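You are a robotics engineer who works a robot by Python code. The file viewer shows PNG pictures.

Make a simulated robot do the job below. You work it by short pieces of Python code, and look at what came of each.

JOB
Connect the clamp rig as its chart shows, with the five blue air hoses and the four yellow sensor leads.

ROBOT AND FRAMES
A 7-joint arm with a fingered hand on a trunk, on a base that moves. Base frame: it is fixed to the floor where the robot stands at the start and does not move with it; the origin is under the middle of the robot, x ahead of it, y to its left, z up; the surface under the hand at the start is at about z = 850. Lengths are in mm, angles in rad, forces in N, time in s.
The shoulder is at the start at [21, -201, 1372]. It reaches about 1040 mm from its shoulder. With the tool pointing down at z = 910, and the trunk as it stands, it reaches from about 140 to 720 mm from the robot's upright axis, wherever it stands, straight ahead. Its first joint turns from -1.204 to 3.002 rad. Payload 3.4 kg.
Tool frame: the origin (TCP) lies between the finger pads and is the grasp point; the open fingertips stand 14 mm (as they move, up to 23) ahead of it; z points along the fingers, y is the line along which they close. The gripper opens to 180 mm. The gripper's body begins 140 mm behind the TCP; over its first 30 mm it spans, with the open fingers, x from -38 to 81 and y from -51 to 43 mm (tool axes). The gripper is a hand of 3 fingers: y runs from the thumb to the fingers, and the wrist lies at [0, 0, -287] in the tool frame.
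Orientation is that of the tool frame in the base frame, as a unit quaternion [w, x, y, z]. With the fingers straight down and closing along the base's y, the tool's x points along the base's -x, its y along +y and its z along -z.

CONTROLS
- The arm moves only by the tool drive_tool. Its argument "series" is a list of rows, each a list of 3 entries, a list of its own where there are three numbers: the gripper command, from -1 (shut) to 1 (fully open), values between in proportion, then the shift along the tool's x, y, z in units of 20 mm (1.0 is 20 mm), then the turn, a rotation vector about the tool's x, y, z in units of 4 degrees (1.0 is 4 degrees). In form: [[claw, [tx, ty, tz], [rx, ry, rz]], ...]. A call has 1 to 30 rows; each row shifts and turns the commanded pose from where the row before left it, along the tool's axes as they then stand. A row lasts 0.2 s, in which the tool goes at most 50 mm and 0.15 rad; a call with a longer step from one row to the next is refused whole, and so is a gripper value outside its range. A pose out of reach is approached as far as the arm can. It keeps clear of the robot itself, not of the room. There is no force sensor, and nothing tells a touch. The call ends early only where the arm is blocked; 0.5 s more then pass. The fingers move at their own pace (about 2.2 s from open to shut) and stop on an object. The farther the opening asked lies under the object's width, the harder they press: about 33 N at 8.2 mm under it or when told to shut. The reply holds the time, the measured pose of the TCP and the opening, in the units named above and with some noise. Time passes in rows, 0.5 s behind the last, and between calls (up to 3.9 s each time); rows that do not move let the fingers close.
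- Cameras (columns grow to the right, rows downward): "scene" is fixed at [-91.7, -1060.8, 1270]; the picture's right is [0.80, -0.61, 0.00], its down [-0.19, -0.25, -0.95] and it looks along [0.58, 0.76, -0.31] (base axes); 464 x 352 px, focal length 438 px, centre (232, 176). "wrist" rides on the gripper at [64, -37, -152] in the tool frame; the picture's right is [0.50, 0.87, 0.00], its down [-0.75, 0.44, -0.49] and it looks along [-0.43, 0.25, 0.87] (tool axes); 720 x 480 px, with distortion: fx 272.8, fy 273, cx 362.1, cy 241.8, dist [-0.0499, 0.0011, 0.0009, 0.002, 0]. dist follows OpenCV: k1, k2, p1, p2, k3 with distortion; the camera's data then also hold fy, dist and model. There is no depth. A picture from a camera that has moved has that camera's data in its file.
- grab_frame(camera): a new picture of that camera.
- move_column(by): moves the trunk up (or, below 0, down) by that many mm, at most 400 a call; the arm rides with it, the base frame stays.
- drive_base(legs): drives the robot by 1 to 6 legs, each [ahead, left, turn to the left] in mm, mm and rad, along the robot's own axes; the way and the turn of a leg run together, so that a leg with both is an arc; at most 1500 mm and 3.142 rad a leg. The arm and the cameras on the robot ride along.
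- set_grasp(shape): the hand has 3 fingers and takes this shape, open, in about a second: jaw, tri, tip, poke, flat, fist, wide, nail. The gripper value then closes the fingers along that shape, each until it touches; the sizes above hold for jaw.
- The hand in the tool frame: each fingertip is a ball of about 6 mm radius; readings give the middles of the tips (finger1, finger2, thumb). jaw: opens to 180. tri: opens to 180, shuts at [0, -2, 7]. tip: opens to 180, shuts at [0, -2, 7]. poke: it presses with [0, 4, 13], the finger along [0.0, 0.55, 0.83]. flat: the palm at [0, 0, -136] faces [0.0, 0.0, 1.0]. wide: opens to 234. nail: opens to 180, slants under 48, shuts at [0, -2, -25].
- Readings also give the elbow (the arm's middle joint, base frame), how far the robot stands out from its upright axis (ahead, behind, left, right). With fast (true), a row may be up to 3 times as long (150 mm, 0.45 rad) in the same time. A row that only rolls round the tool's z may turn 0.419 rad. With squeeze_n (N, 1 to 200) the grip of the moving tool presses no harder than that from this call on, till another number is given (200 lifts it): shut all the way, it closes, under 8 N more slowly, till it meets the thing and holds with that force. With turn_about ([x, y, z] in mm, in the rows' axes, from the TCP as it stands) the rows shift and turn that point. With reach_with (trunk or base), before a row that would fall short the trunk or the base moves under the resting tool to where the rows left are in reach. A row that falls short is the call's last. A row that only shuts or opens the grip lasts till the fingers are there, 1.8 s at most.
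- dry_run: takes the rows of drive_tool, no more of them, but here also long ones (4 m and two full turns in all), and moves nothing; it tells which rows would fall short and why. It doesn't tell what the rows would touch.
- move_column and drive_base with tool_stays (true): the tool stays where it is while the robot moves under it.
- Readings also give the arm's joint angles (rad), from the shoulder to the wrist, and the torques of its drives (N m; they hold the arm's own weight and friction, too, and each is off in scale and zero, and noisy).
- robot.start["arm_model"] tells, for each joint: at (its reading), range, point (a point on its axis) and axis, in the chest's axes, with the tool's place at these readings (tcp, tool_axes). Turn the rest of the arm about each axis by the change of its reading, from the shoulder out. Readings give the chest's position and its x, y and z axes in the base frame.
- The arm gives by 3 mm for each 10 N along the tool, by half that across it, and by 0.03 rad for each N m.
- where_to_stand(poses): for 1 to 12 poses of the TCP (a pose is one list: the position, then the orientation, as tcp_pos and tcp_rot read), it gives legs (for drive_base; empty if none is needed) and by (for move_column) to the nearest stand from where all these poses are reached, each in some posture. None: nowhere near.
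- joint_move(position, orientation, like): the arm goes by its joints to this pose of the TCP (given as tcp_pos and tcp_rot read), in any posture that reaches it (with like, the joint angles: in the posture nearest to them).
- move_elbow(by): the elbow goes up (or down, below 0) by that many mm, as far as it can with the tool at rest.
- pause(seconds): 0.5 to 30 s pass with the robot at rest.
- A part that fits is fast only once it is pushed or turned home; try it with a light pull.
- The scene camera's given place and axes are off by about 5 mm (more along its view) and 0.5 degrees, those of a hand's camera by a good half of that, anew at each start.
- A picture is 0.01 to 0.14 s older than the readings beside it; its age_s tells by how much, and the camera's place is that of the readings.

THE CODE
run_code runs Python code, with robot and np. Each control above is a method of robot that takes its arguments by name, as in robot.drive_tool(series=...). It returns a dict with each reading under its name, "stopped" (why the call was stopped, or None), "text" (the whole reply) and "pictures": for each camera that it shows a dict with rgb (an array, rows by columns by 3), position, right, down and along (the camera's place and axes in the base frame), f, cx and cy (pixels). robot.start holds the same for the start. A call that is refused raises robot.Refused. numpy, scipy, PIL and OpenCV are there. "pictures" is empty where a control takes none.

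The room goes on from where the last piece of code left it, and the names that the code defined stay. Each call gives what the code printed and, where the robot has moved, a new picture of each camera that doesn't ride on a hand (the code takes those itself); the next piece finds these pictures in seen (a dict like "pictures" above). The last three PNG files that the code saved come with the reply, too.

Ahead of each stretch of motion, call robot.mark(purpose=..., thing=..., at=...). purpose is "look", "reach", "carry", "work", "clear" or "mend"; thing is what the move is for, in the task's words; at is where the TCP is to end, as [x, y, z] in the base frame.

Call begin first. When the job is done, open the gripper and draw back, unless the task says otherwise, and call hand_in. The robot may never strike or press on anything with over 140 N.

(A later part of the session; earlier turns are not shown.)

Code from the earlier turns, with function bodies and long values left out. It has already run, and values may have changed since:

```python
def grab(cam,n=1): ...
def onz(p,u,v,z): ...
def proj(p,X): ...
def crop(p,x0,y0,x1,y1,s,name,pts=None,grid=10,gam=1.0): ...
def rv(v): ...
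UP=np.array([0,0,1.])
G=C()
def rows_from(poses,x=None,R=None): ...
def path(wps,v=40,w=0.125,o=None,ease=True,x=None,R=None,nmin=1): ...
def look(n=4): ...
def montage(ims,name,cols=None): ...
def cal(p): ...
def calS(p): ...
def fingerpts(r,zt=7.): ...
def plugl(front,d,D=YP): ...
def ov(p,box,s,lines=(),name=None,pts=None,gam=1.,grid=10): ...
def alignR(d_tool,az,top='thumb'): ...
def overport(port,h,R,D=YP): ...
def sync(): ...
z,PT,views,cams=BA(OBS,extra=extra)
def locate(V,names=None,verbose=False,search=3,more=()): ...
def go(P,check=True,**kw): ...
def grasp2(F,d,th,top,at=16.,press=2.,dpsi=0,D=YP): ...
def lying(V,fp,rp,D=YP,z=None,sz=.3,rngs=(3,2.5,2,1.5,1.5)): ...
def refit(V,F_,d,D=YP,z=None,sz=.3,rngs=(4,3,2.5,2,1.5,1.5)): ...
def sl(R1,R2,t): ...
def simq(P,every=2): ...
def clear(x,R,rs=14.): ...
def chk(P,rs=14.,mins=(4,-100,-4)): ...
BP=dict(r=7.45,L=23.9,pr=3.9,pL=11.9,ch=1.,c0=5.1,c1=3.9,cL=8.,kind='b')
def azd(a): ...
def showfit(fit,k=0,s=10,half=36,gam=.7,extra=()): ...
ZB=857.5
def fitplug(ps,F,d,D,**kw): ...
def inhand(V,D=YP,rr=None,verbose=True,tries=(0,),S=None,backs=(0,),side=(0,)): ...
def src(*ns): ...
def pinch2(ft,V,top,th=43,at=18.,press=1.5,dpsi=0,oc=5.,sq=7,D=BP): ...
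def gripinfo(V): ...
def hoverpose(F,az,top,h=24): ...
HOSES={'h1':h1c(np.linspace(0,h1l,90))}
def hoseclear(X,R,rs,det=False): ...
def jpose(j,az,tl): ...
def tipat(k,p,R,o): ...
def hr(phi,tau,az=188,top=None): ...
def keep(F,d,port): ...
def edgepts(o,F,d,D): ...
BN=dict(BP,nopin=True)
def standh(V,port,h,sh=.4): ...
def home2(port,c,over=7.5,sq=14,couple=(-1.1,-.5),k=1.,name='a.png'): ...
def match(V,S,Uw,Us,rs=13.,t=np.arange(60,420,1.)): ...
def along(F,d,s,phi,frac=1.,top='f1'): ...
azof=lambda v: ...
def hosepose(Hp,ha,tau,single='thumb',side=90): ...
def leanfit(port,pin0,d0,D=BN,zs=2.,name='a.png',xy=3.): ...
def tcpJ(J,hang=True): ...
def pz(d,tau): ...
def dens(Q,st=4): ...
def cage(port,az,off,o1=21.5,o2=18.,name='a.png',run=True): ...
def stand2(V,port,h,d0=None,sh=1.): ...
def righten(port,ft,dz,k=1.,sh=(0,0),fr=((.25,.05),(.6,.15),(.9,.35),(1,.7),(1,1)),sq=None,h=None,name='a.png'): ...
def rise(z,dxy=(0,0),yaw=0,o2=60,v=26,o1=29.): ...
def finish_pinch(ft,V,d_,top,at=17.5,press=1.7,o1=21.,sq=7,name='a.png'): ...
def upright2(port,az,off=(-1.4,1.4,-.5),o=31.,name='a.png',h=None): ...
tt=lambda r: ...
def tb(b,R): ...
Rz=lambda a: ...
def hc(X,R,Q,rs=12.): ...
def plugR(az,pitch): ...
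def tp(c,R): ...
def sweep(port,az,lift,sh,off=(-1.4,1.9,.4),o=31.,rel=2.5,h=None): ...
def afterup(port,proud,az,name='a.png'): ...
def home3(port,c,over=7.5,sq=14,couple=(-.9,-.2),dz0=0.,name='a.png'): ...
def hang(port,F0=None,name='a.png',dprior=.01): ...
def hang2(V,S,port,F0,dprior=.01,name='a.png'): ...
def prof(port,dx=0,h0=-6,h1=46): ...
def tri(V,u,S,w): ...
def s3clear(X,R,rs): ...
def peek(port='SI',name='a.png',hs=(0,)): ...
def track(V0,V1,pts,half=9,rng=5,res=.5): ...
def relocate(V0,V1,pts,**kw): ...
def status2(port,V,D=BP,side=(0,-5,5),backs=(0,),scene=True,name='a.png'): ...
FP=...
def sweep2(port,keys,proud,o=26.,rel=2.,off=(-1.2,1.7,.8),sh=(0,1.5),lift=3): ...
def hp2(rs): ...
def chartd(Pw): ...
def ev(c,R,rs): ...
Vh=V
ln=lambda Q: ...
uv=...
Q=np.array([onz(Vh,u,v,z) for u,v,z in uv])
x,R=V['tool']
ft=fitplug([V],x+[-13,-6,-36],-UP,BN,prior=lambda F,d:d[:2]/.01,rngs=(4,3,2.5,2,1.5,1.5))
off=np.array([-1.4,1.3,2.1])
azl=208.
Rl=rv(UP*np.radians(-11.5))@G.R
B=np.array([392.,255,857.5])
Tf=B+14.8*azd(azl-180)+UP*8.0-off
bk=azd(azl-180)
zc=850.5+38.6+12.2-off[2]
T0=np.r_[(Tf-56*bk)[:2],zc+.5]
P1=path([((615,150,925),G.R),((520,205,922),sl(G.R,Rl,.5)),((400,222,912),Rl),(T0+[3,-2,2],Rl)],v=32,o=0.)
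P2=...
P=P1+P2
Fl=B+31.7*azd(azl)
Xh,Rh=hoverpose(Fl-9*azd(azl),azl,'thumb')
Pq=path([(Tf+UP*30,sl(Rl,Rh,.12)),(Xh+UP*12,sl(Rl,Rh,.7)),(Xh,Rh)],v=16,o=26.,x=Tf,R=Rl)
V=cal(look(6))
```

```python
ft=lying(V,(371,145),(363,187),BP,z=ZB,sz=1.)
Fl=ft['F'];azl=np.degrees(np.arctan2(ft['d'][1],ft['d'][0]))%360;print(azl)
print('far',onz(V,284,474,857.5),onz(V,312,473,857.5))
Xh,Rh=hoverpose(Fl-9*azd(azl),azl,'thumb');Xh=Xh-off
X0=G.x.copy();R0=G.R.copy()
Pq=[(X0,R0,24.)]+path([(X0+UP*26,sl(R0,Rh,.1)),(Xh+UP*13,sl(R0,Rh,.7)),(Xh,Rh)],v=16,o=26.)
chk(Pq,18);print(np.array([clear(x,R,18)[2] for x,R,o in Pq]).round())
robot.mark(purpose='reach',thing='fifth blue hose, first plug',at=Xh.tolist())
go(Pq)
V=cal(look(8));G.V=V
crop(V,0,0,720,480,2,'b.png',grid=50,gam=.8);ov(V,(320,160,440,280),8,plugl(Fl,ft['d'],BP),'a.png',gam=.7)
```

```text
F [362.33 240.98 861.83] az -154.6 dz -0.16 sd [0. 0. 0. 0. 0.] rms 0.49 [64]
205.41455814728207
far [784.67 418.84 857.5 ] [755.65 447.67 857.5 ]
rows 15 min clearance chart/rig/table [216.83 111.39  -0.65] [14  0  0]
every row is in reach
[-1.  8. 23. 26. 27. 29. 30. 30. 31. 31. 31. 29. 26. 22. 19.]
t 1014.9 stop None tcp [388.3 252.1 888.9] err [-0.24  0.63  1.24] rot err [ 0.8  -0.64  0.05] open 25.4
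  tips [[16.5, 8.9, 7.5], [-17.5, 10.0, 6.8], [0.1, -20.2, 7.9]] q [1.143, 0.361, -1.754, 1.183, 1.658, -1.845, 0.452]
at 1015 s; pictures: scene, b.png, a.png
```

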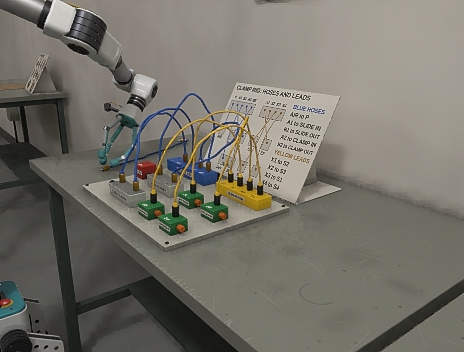

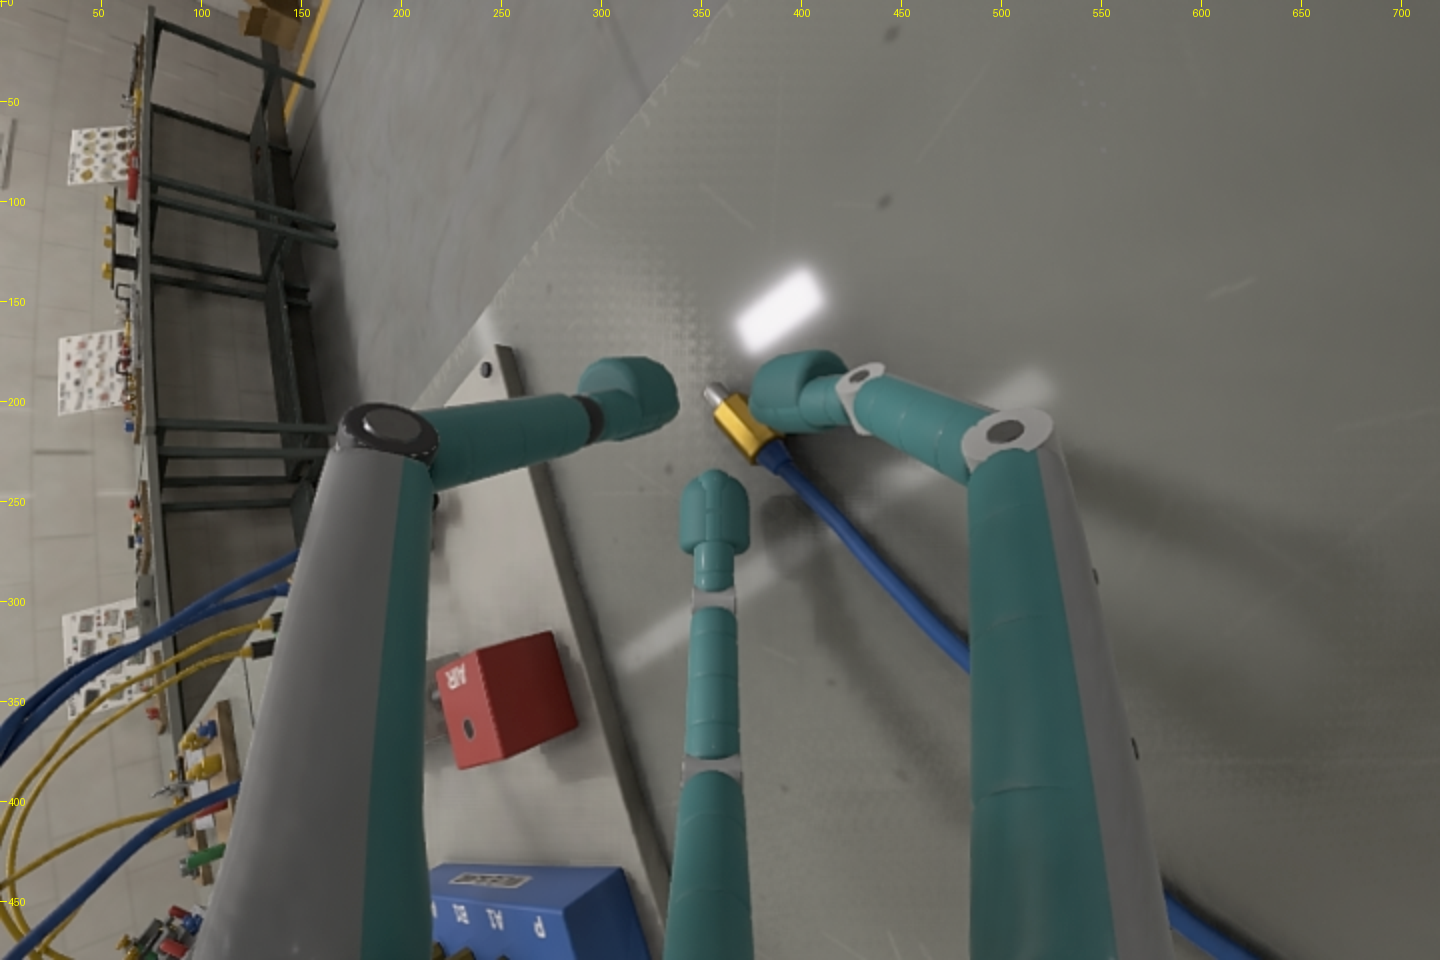

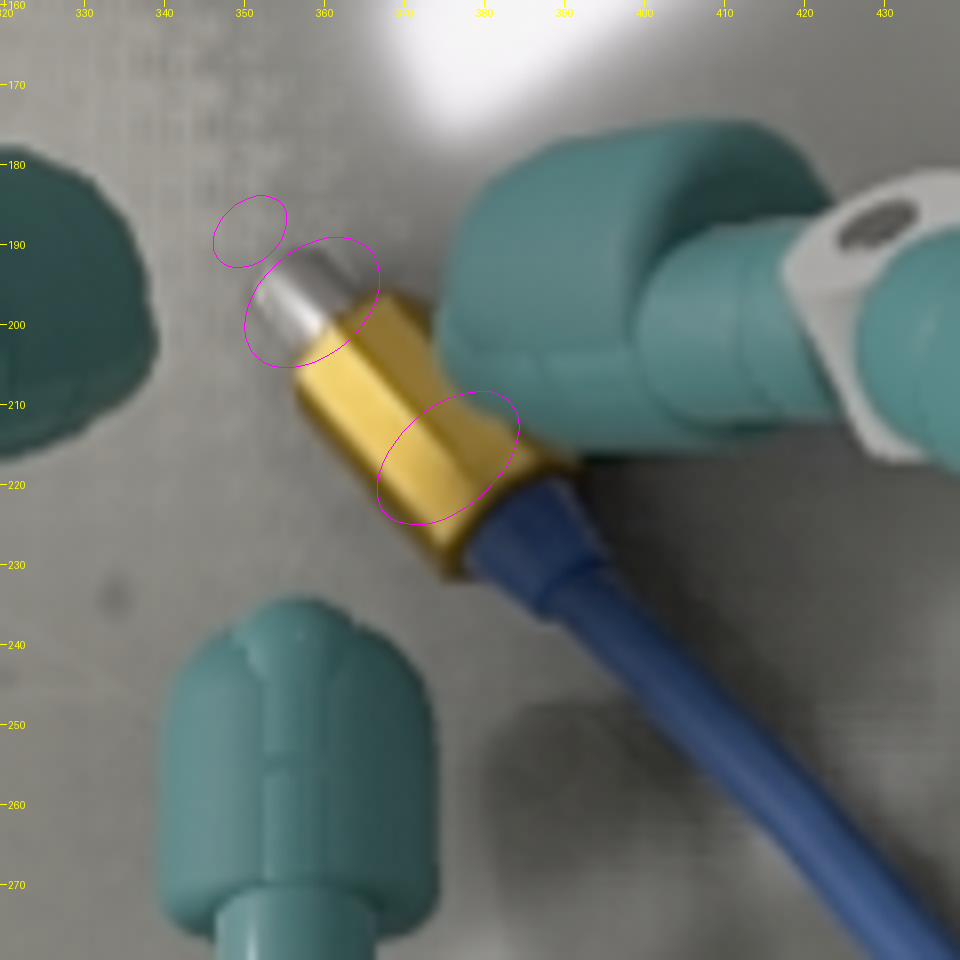

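```python
V=locate(V)
ft=refit(V,Fl*[1,1,0]+[0,0,ZB]-3*azd(azl),azd(azl),BP,z=ZB)
ov(V,(335,175,415,255),12,plugl(ft['F'],ft['d'],BP),'a.png',gam=.7)
S=calS(grab('scene',32));crop(S,85,130,165,190,14,'b.png',gam=.8,grid=5)
print(V['tool'][0]-G.x)
```

```text
locate ['AIR'] rms px 0.04 tool-cmd [-0.88  0.47  0.  ] [ 0.72 -0.61 -0.03]
F [366.96 242.33 857.39] az -156.9 dz -0.02 sd [0.19 0.23 0.32 0.   0.01] rms 0.23 [80]
[-0.88  0.47  0.  ]
at 1015 s; pictures: a.png, b.png
```

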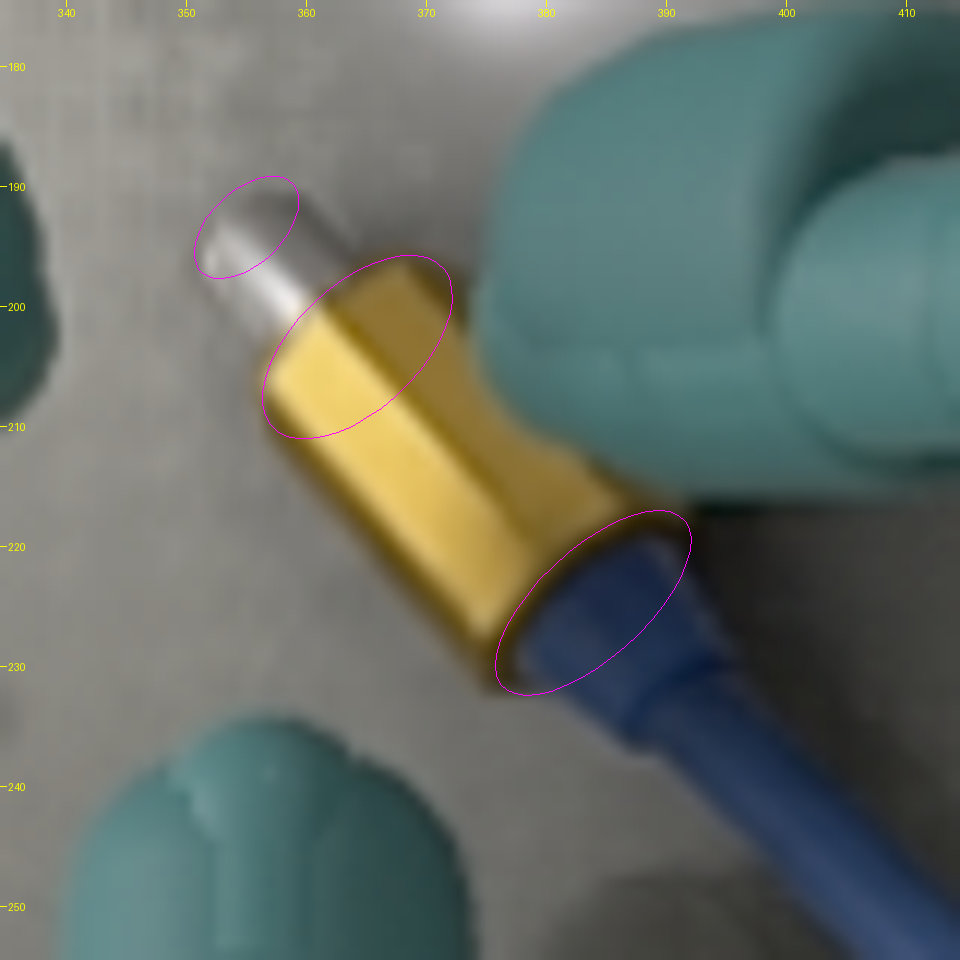

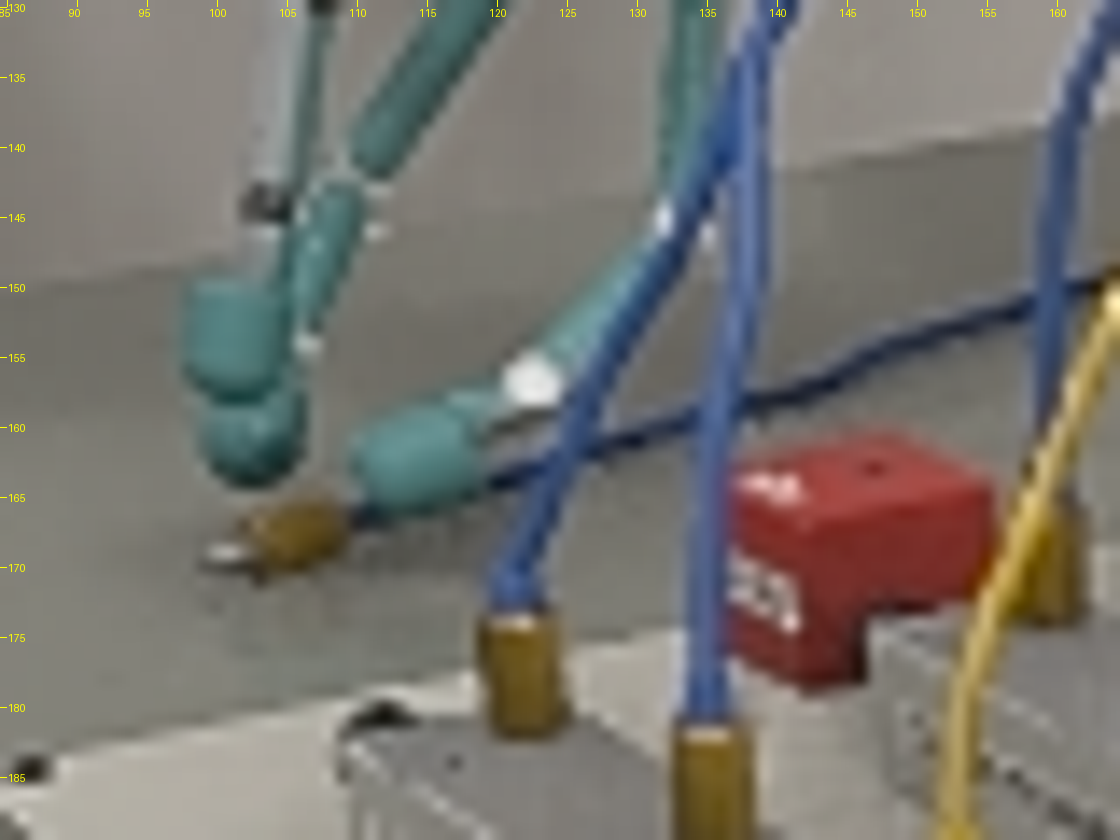

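```python
G.thing='fifth blue hose, first plug'
Xg,_=grasp2(ft['F'],ft['d'],43,'thumb',26.5,1.9,0,BP)
robot.mark(purpose='reach',thing=G.thing,at=Xg.tolist())
V=pinch2(ft,V,'thumb',at=26.5,press=2.1,oc=3.,sq=7)
print(V['tips'])
montage([showfit(G.ft,s=9,half=45),crop(V,320,165,410,255,9,None,gam=.7)],'a.png')
```

```text
t 1017.2 stop None tcp [391.4 256.1 866.3] err [-1.24  3.65  1.26] rot err [ 0.27 -0.36 -0.17] open 11.8
  tips [[9.3, 4.1, 5.5], [-9.3, 5.1, 5.9], [0.0, -8.5, 5.6]] q [1.121, 0.307, -1.777, 1.056, 1.67, -1.815, 0.414]
locate [] rms px 0.00 tool-cmd [0.42 1.5  2.64] [ 0.29 -0.46  0.01]
F [ -0.92 -13.19  30.44] d [-0.01 -0.69  0.72] tilt 43.6 rms 0.3 [37] [-30.07 -30.33 -21.24] [11.03  9.35 13.74]
tip radii [10.2 10.6  8.5] plug at tip plane: along top -9.1 side -0.7
[[ 9.3  4.1  5.5]
 [-9.3  5.1  5.9]
 [ 0.  -8.5  5.6]]
at 1017 s; pictures: scene, a.png
```

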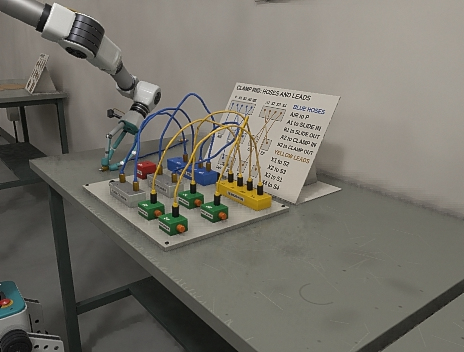

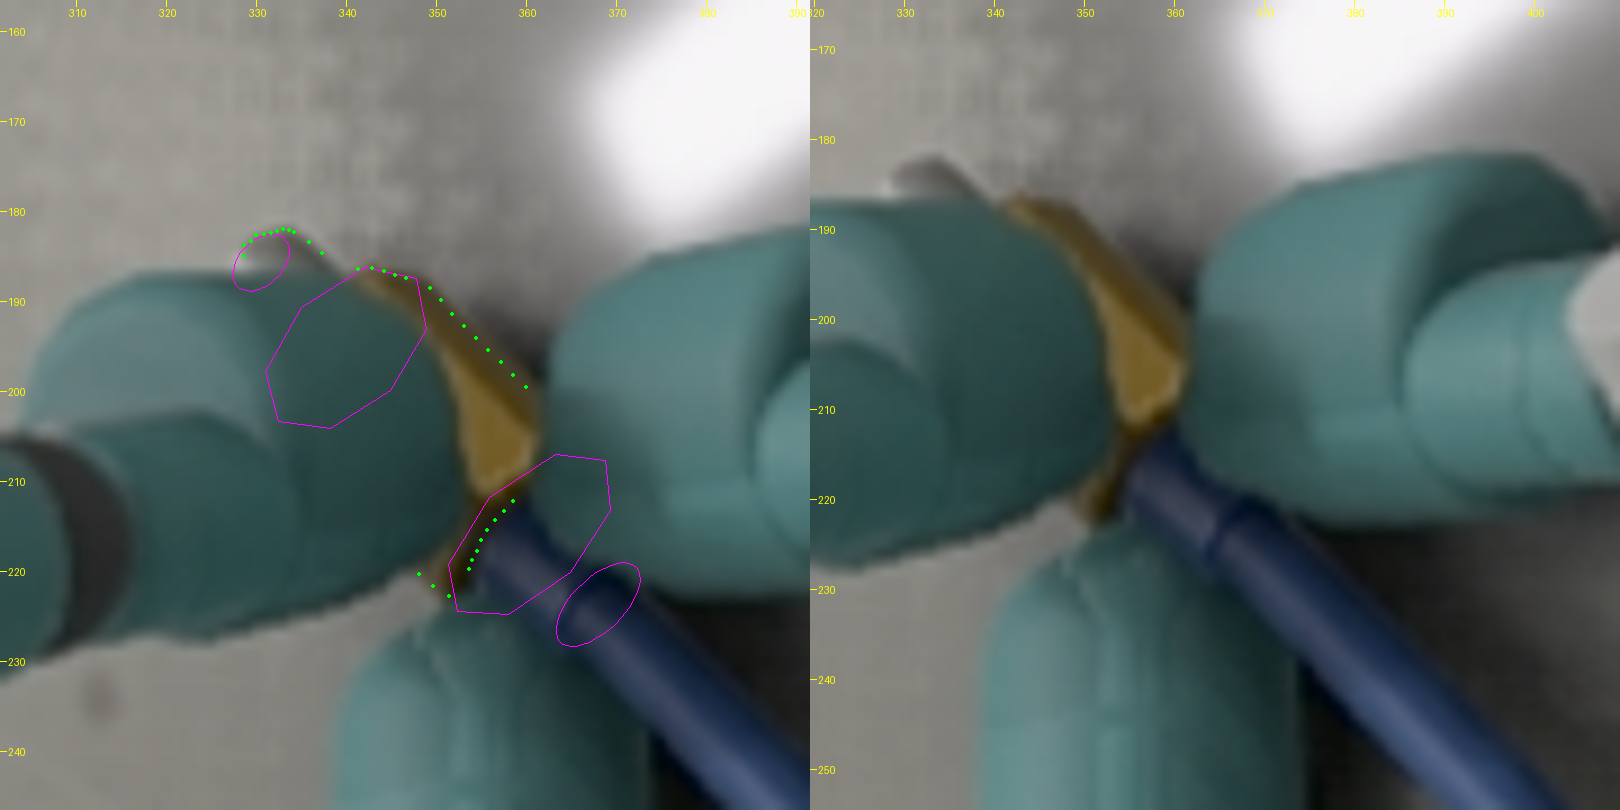

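```python
x,R=V['tool'];print([ (x+R@t).round(1) for t in V['tips']],(x+R@G.F).round(1))
X1=G.x+2.2*azd(203)-UP*3.2;Rg=G.R.copy();F0=x+R@G.F;d0=R@G.d;o0=x-G.x
go([(G.x,Rg,17.),(X1,Rg,17.),(X1,Rg,17.),(X1,Rg,3.)],squeeze_n=7)
V=locate(cal(look(8)));x,R=V['tool'];G.F=(F0-x)@R;G.d=d0@R
f=inhand(V,BP,side=(0,-6,6),backs=(0,-2,2));G.F,G.d=f['F'],f['d'];G.V,G.ft=V,f;gripinfo(V)
print([ (x+R@t).round(1) for t in V['tips']],(x+R@G.F).round(1))
montage([showfit(G.ft,s=9,half=45),crop(V,320,165,410,255,9,None,gam=.7)],'a.png')
```

```text
[array([388.3, 262.1, 860.9]), array([396. , 245.1, 859.9]), array([383.9, 250.1, 870. ])] [364.8 240.9 856.3]
t 1019.1 stop None tcp [390.8 253.  865. ] err [0.18 1.41 3.16] rot err [ 0.21 -0.45 -0.13] open 12.5
  tips [[8.9, 4.2, 7.1], [-9.3, 5.1, 5.9], [-0.5, -12.3, 5.0]] q [1.117, 0.311, -1.777, 1.058, 1.669, -1.812, 0.414]
locate [] rms px 0.00 tool-cmd [-1.39  1.03  3.55] [ 0.28 -0.46 -0.08]
F [ -0.11 -15.5   27.8 ] d [ 0.01 -0.67  0.74] tilt 42.2 rms 0.36 [41] [-28.51 -30.11 -19.03] [ 9.2   9.04 12.96]
tip radii [ 9.8 10.6 12.3] plug at tip plane: along top -3.4 side -0.3
[array([383.7, 259.9, 857.5]), array([392.2, 243.8, 857.6]), array([378.3, 247.4, 870.9])] [360.9 240.5 857.5]
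at 1019 s; pictures: scene, a.png
```

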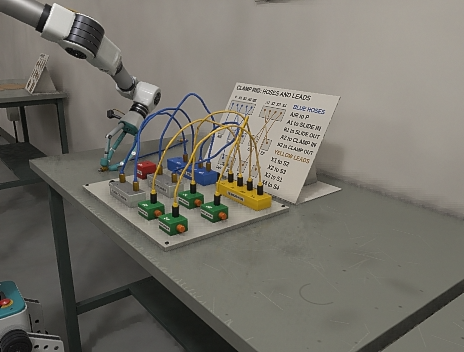

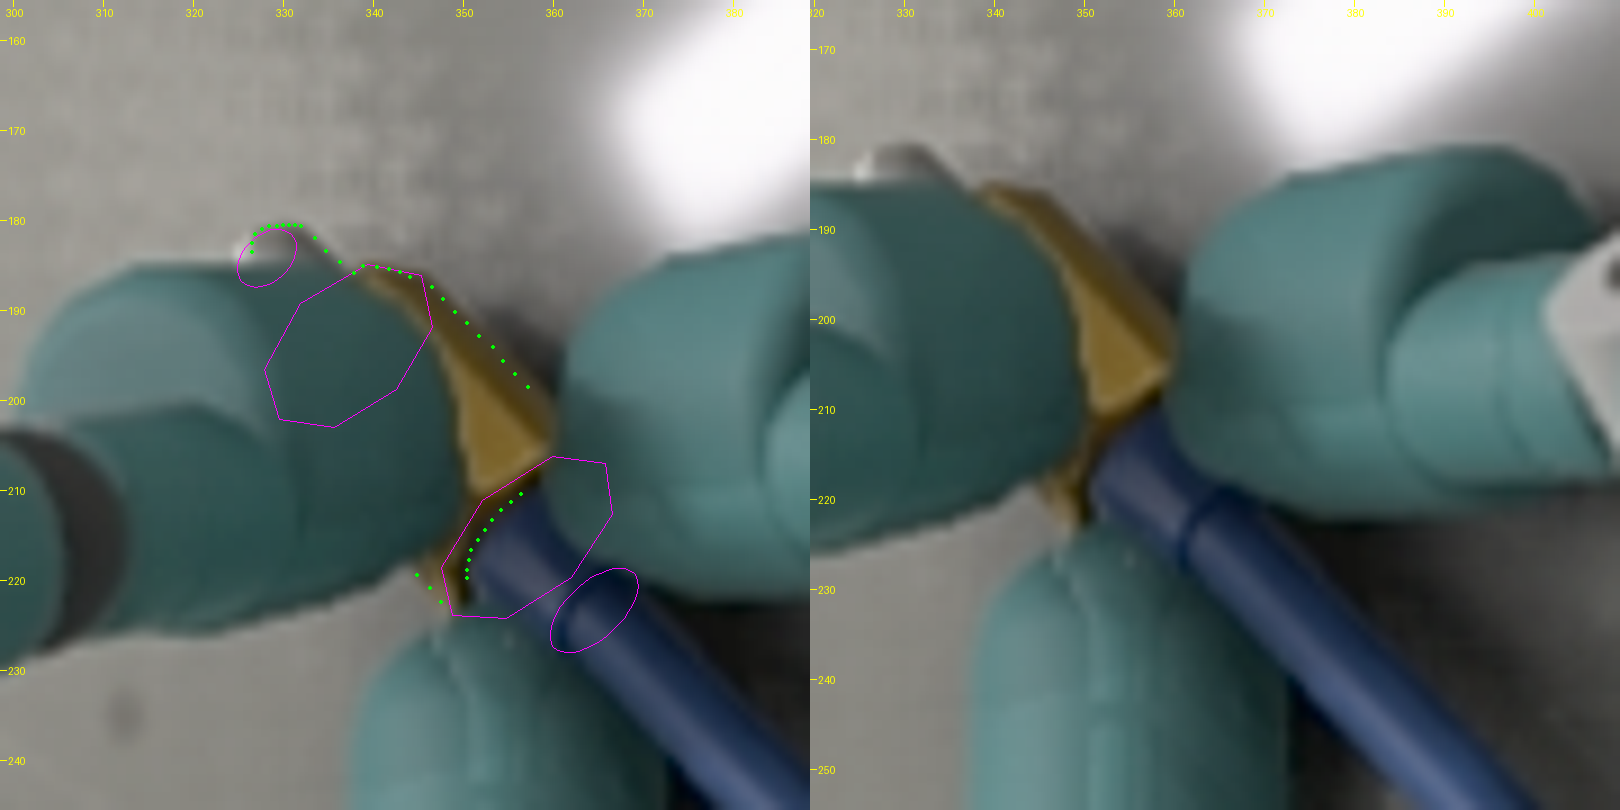

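```python
robot.mark(purpose='carry',thing=G.thing+' to P',at=[545,92,935])
X0=G.x.copy()
go([(X0+np.r_[.3*hh,0,hh],G.R,G.o) for hh in(4,11,21,30)])
V=locate(cal(look(8)));S=calS(grab('scene',32));x,R=V['tool']
f=inhand(V,BP,side=(0,-6,6),tries=(0,-8,8),S=S);G.F,G.d=f['F'],f['d'];G.V,G.ft=V,f;gripinfo(V)
u=proj(S,x)[0].round()
montage([showfit(G.ft,s=9,half=45),ov(S,(u[0]-20,u[1]-15,u[0]+20,u[1]+20),20,plugl(x+R@G.F,R@G.d,BP),gam=.8,grid=5)],'a.png')
crop(V,0,0,720,480,2,'b.png',grid=50,gam=.8)
```

```text
t 1020.5 stop None tcp [398.4 251.5 892.5] err [-1.22 -0.09  0.66] rot err [ 0.42 -0.41 -0.05] open 9.1
  tips [[6.3, 2.8, 6.3], [-7.5, 1.9, 5.4], [0.0, -5.8, 4.3]] q [1.155, 0.34, -1.756, 1.114, 1.684, -1.852, 0.44]
locate ['AIR'] rms px 0.02 tool-cmd [-1.55  0.78  0.17] [ 0.34 -0.54 -0.1 ]
F [ -0.95 -15.64  30.3 ] d [-0.05 -0.73  0.68] tilt 46.8 rms 0.38 [36, 58] [-30.21 -29.46 -25.  ] [ 7.48 10.12 12.19]
tip radii [6.9 7.7 5.8] plug at tip plane: along top -9.1 side 0.8
at 1020 s; pictures: scene, a.png, b.png
```

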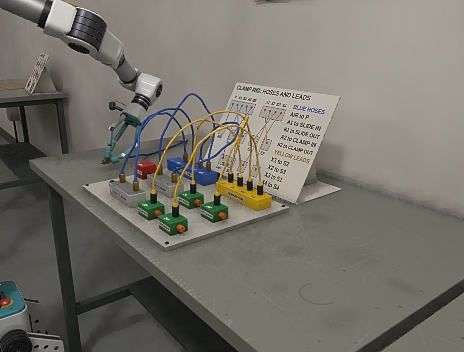

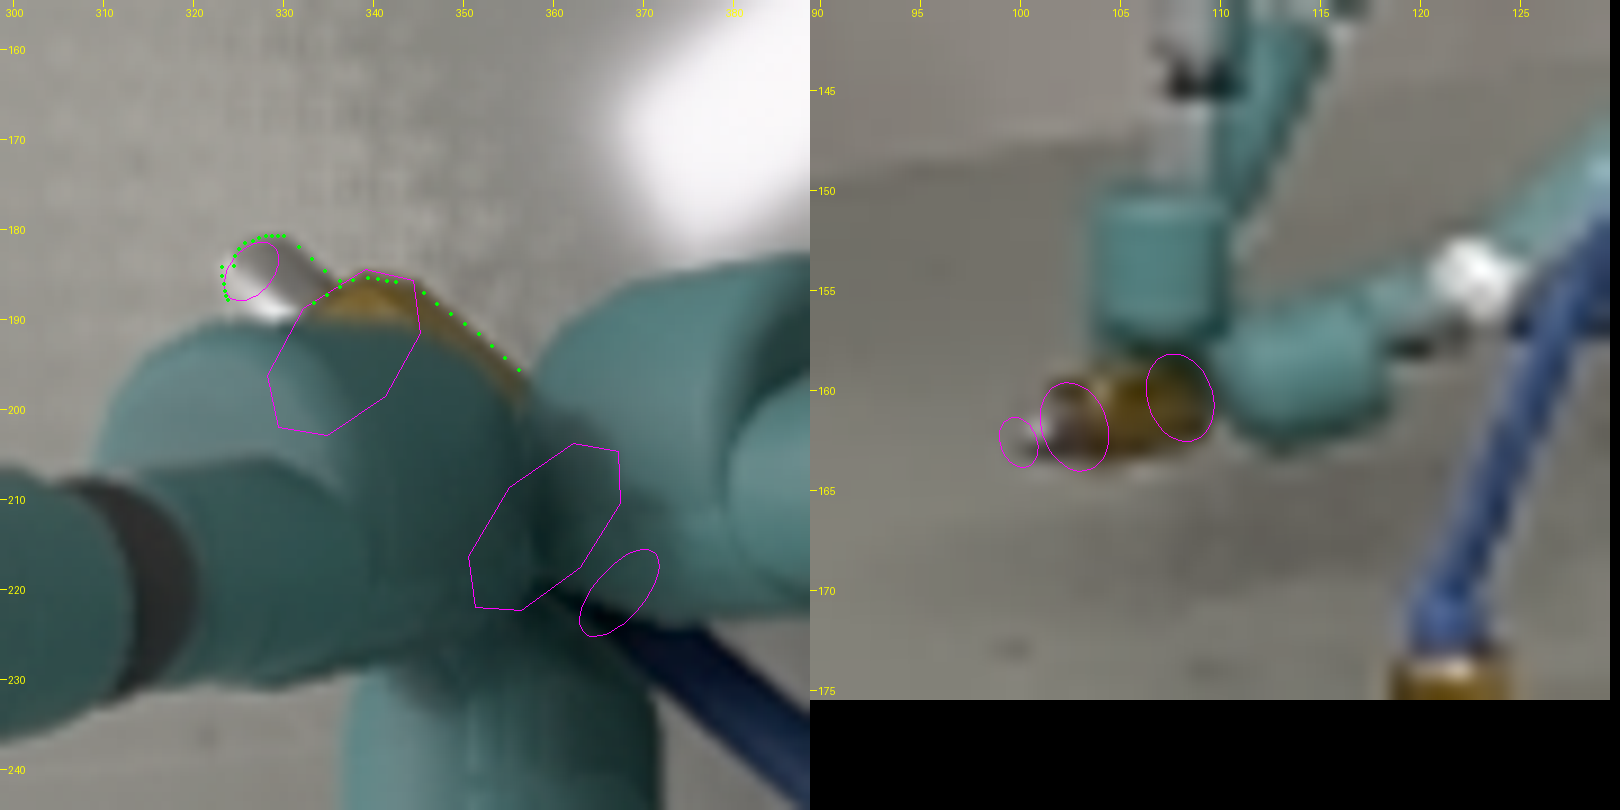

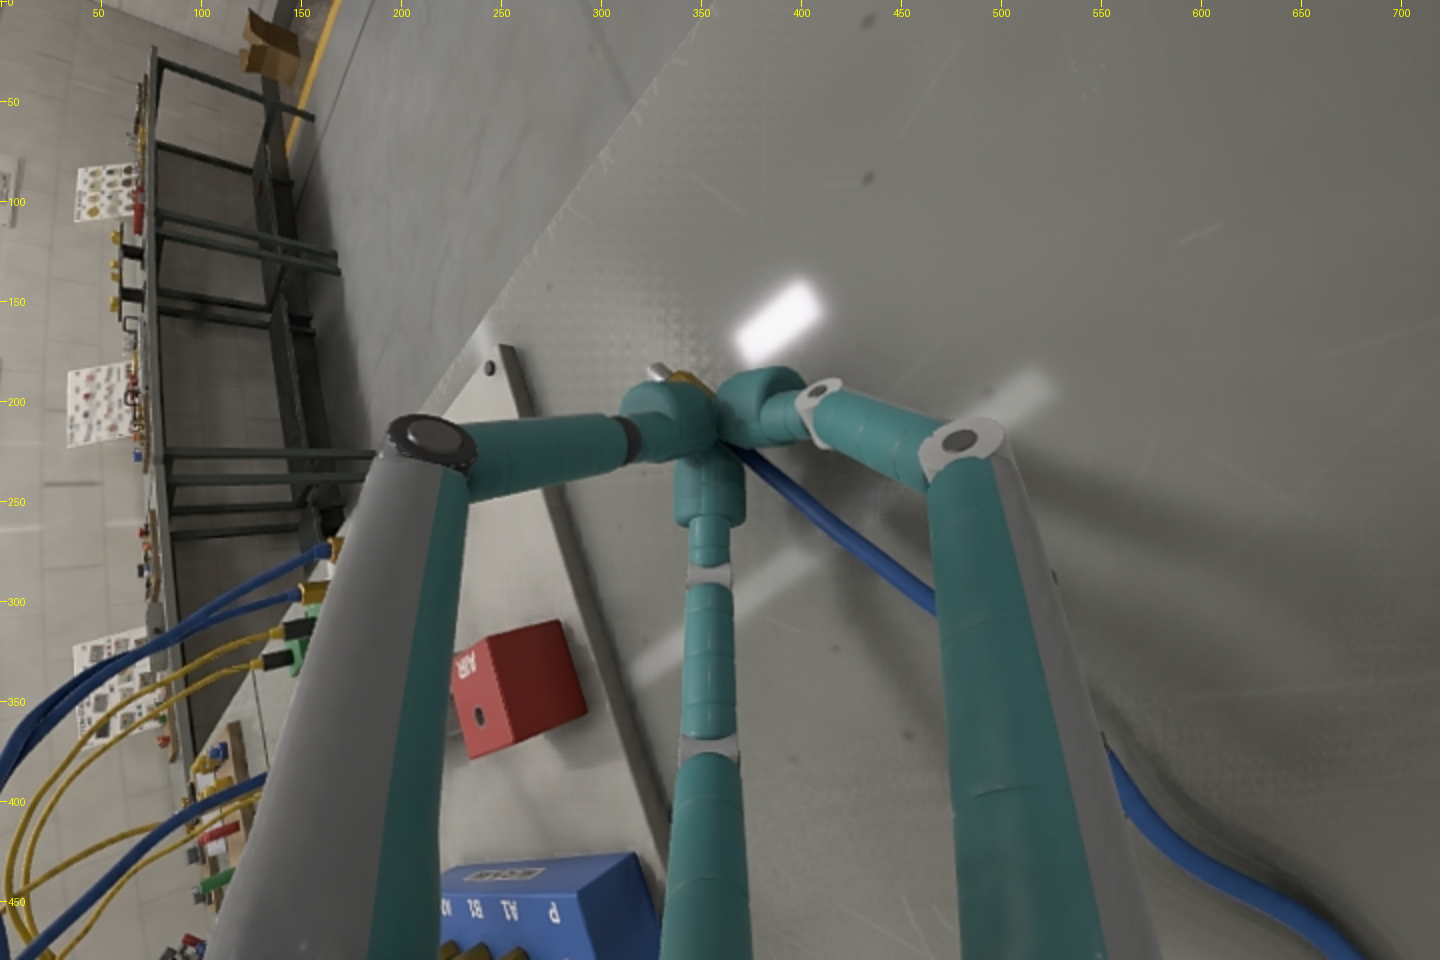

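```python
r=robot.grab_frame(camera='wrist');print(r.get('fingertips'),r.get('opening'),r['text'][:300])
V2=cal(look(8));S2=calS(grab('scene',64))
u=proj(S2,x)[0].round()
montage([crop(V,310,170,400,250,9,None,gam=.55),crop(V2,310,170,400,250,9,None,gam=.55)],'a.png')
crop(S2,u[0]-20,u[1]-18,u[0]+30,u[1]+18,26,'b.png',gam=.7,grid=5)
```

```text
None None taken
at 1020 s; pictures: a.png, b.png
```

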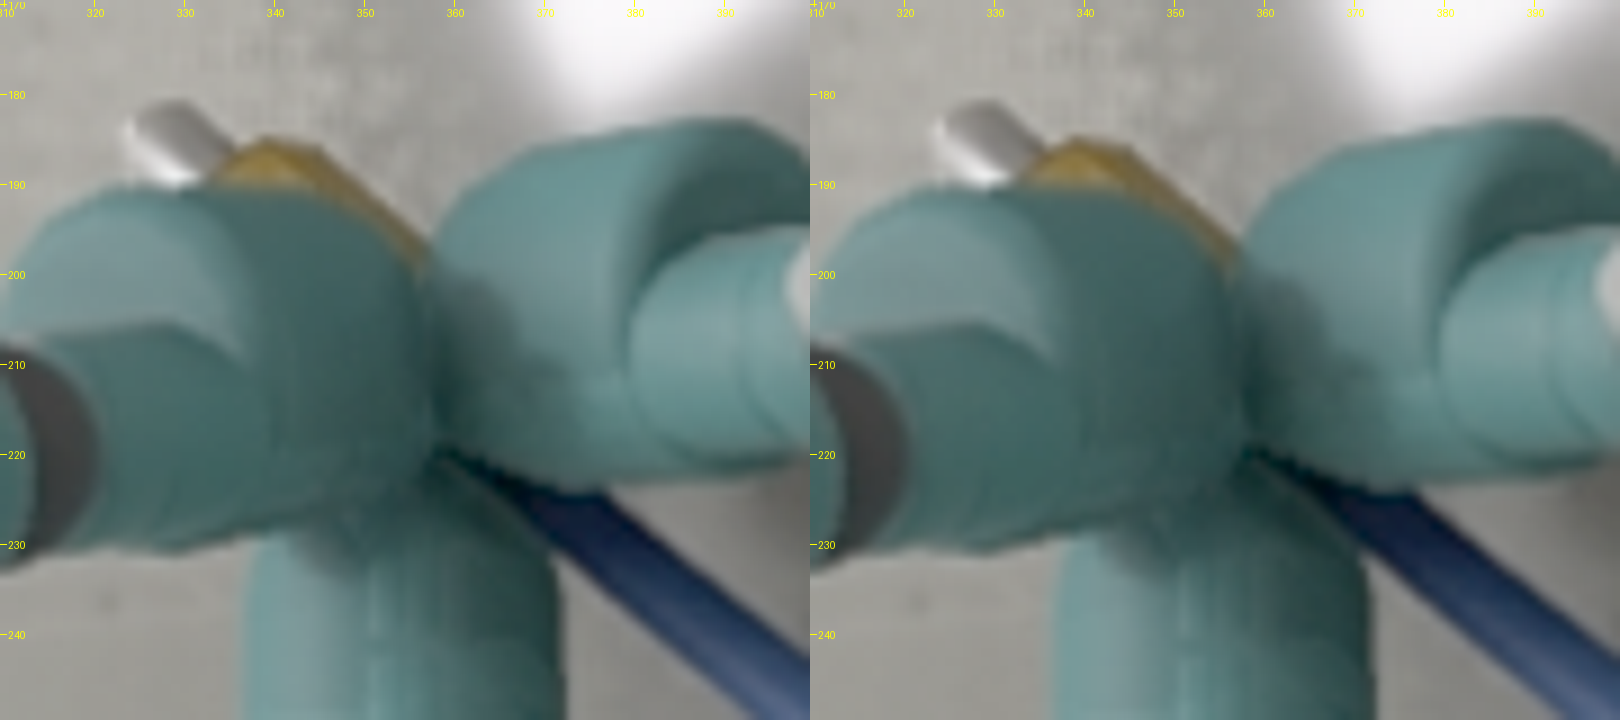

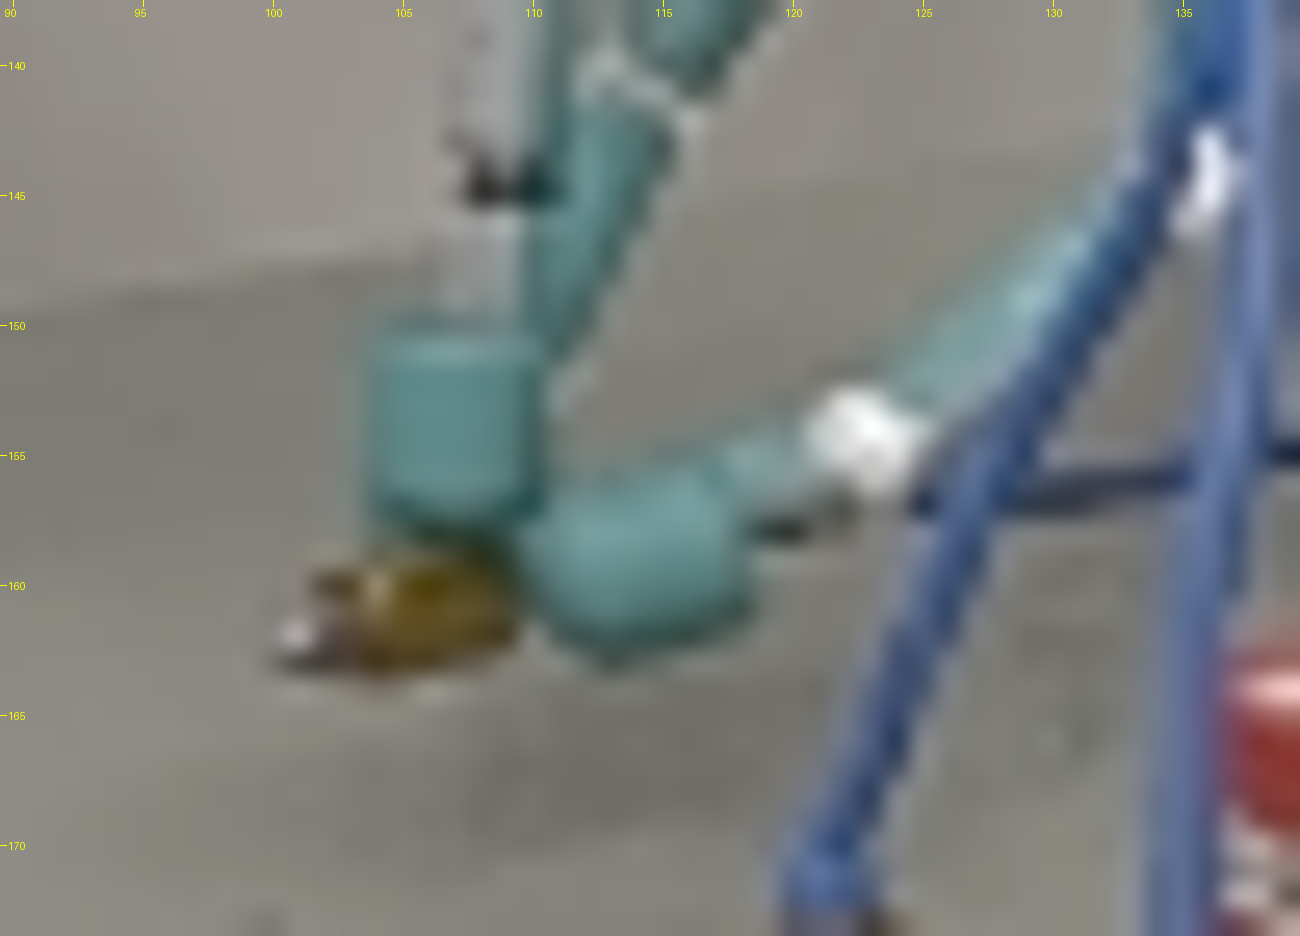

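```python
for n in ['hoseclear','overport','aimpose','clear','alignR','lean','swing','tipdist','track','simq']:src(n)
print(fingerpts(7.3));print(FP)
```

```text
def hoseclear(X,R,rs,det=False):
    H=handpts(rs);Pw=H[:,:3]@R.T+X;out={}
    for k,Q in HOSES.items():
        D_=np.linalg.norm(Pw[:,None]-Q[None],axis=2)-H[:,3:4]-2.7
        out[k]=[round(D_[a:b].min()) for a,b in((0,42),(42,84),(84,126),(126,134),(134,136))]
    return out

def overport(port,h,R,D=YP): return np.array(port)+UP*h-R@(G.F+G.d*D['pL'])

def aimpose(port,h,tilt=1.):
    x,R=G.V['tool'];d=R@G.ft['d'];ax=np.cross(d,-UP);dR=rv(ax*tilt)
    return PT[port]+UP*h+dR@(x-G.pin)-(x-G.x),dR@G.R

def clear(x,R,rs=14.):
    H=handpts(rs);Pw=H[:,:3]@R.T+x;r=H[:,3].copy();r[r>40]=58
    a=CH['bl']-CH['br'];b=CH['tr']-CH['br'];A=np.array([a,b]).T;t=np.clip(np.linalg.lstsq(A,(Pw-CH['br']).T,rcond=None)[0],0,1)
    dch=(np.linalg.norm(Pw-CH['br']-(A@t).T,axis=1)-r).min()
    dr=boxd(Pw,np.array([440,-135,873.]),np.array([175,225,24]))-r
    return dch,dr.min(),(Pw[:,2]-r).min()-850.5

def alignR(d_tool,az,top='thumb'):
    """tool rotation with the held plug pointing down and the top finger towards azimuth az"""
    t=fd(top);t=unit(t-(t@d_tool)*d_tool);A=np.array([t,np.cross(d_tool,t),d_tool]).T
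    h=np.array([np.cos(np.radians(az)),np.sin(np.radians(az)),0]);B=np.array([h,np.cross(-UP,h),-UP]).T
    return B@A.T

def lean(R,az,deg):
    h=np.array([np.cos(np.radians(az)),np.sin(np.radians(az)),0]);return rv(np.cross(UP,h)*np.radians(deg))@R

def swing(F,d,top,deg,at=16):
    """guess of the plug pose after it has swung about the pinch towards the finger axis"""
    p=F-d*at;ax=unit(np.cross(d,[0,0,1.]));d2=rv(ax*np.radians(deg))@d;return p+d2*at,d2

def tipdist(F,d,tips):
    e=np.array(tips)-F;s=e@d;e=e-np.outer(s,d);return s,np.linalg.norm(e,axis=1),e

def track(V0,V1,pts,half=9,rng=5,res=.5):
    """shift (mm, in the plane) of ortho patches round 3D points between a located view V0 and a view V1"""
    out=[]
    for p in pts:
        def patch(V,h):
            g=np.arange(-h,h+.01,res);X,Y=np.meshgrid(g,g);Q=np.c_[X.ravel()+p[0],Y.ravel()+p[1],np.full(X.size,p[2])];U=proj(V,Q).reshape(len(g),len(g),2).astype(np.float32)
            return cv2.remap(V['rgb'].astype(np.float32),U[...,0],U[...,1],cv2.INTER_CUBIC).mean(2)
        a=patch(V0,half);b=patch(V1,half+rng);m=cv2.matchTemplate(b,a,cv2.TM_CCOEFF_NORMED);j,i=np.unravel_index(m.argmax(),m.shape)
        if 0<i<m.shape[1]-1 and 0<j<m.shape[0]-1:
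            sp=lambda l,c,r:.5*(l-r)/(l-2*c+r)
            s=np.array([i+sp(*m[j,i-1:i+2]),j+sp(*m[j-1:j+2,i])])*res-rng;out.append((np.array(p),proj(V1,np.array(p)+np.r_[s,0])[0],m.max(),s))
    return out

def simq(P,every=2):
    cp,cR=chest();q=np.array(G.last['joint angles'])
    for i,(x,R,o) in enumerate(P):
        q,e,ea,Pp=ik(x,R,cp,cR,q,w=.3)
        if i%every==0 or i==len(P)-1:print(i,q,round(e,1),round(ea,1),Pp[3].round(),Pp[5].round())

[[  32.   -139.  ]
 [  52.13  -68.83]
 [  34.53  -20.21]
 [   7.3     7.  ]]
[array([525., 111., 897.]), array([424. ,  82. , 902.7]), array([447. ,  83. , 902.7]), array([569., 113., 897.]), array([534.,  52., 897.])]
at 1020 s; pictures: none, as the robot has not moved
```

```python
bt=G.F-G.d*31.7
azP=160.
Ri=alignR(G.d,azP,'thumb');Xi=overport(PT['P'],9,Ri,BP);print(Xi,Ri[:,2])
W=[(tb((445,238,925),plugR(196,30)),plugR(196,30)),(tb((500,195,958),plugR(176,68)),plugR(176,68)),(tb((540,140,966),plugR(162,88)),plugR(162,88))]
P1=path(W,v=24,w=.12,o=G.o);P2=path([(Xi+UP*10+[0,6,0],Ri),(Xi,Ri)],v=14,o=G.o,x=W[-1][0],R=W[-1][1])
chk(P1+P2,8)
for x_,R_,o in (P1+P2)[::3]+[(Xi-UP*21,Ri,0)]:print(x_.round(),{k:min(v) for k,v in hoseclear(x_,R_,8).items()},np.round(clear(x_,R_,8)))
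simq(P1+P2,4)
```

```text
[545.44  92.12 950.26] [ 0.71 -0.18 -0.68]
rows 22 min clearance chart/rig/table [110.98  35.92  32.13] [21 21  0]
every row is in reach
[404. 251. 897.] {'h1': 265, 'h2': 243, 'h3': 226, 'y3': 431, 'h4': 188} [214. 136.  32.]
[427. 242. 924.] {'h1': 245, 'h2': 227, 'h3': 205, 'y3': 418, 'h4': 161} [212. 127.  59.]
[451. 229. 943.] {'h1': 228, 'h2': 204, 'h3': 185, 'y3': 388, 'h4': 138} [213. 121.  78.]
[473. 210. 957.] {'h1': 213, 'h2': 178, 'h3': 159, 'y3': 364, 'h4': 119} [203. 114.  92.]
[500. 182. 964.] {'h1': 187, 'h2': 150, 'h3': 132, 'y3': 339, 'h4': 94} [178.  98.  98.]
[529. 142. 967.] {'h1': 148, 'h2': 120, 'h3': 101, 'y3': 307, 'h4': 58} [142.  72.  99.]
[543. 111. 964.] {'h1': 116, 'h2': 95, 'h3': 72, 'y3': 277, 'h4': 25} [122.  54.  96.]
[545.  92. 950.] {'h1': 94, 'h2': 82, 'h3': 52, 'y3': 259, 'h4': 11} [111.  36.  81.]
[545.  92. 929.] {'h1': 89, 'h2': 84, 'h3': 50, 'y3': 260, 'h4': 14} [100.  15.  60.]
0 [ 1.18  0.39 -1.76  1.17  1.69 -1.81  0.45] 0.0 0.0 [ 320.  148. 1285.] [ 587.  325. 1105.]
4 [ 1.26  0.77 -1.7   1.71  1.54 -1.46  0.67] 0.0 0.0 [ 265.   18. 1336.] [ 523.  246. 1204.]
8 [ 1.18  1.04 -1.67  2.05  1.1  -1.18  1.01] 0.0 0.0 [ 188.  -53. 1345.] [ 432.  201. 1238.]
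12 [ 0.95  1.17 -1.64  2.15  0.41 -1.01  1.49] 0.0 0.0 [ 128.  -80. 1327.] [ 353.  184. 1211.]
16 [ 0.8   1.16 -1.59  2.04  0.   -1.04  1.81] 0.0 0.0 [ 115.  -78. 1304.] [ 334.  178. 1170.]
20 [ 0.76  1.18 -1.57  1.95 -0.04 -0.95  1.85] 0.0 0.0 [ 106.  -82. 1306.] [ 342.  146. 1153.]
21 [ 0.75  1.18 -1.57  1.93 -0.06 -0.94  1.86] 0.0 0.0 [ 105.  -81. 1304.] [ 342.  143. 1147.]
at 1020 s; pictures: scene
```

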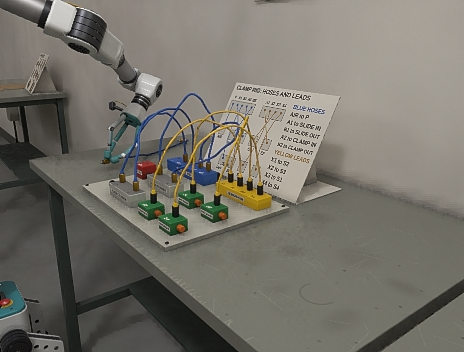

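```python
robot.mark(purpose='carry',thing=G.thing+' to P',at=Xi.tolist())
go(P1)
V=locate(cal(look(8)));S=calS(grab('scene',48));x,R=V['tool']
f=inhand(V,BP,side=(0,-6,6),tries=(0,-8,8),S=S);G.V,G.ft=V,f
print(V['tips'])
u=proj(S,x)[0].round()
montage([showfit(G.ft,s=9,half=45),ov(S,(u[0]-17,u[1]-15,u[0]+23,u[1]+25),20,plugl(x+R@f['F'],R@f['d'],BP),gam=.8,grid=5)],'a.png')
crop(V,0,0,720,480,2,'b.png',grid=50,gam=.8)
```

```text
t 1024.2 stop None tcp [528.7 143.  968.3] err [-0.18  0.77  1.44] rot err [ 0.59 -0.35 -0.13] open 0.0
  tips [[3.3, 2.2, 7.7], [-4.8, 2.6, 6.4], [-0.1, -5.5, 6.7]] q [0.808, 1.141, -1.611, 2.068, -0.007, -1.079, 1.824]
locate [] rms px 0.00 tool-cmd [-2.   -0.16  2.01] [ 0.46 -0.47 -0.22]
F [  1.47 -20.62  28.94] d [ 0.1  -0.91  0.4 ] tilt 66.6 rms 0.28 [6, 28] [-29.05 -30.76 -22.77] [11.46 11.83 14.39]
[[ 3.3  2.2  7.7]
 [-4.8  2.6  6.4]
 [-0.1 -5.5  6.7]]
at 1024 s; pictures: scene, a.png, b.png
```

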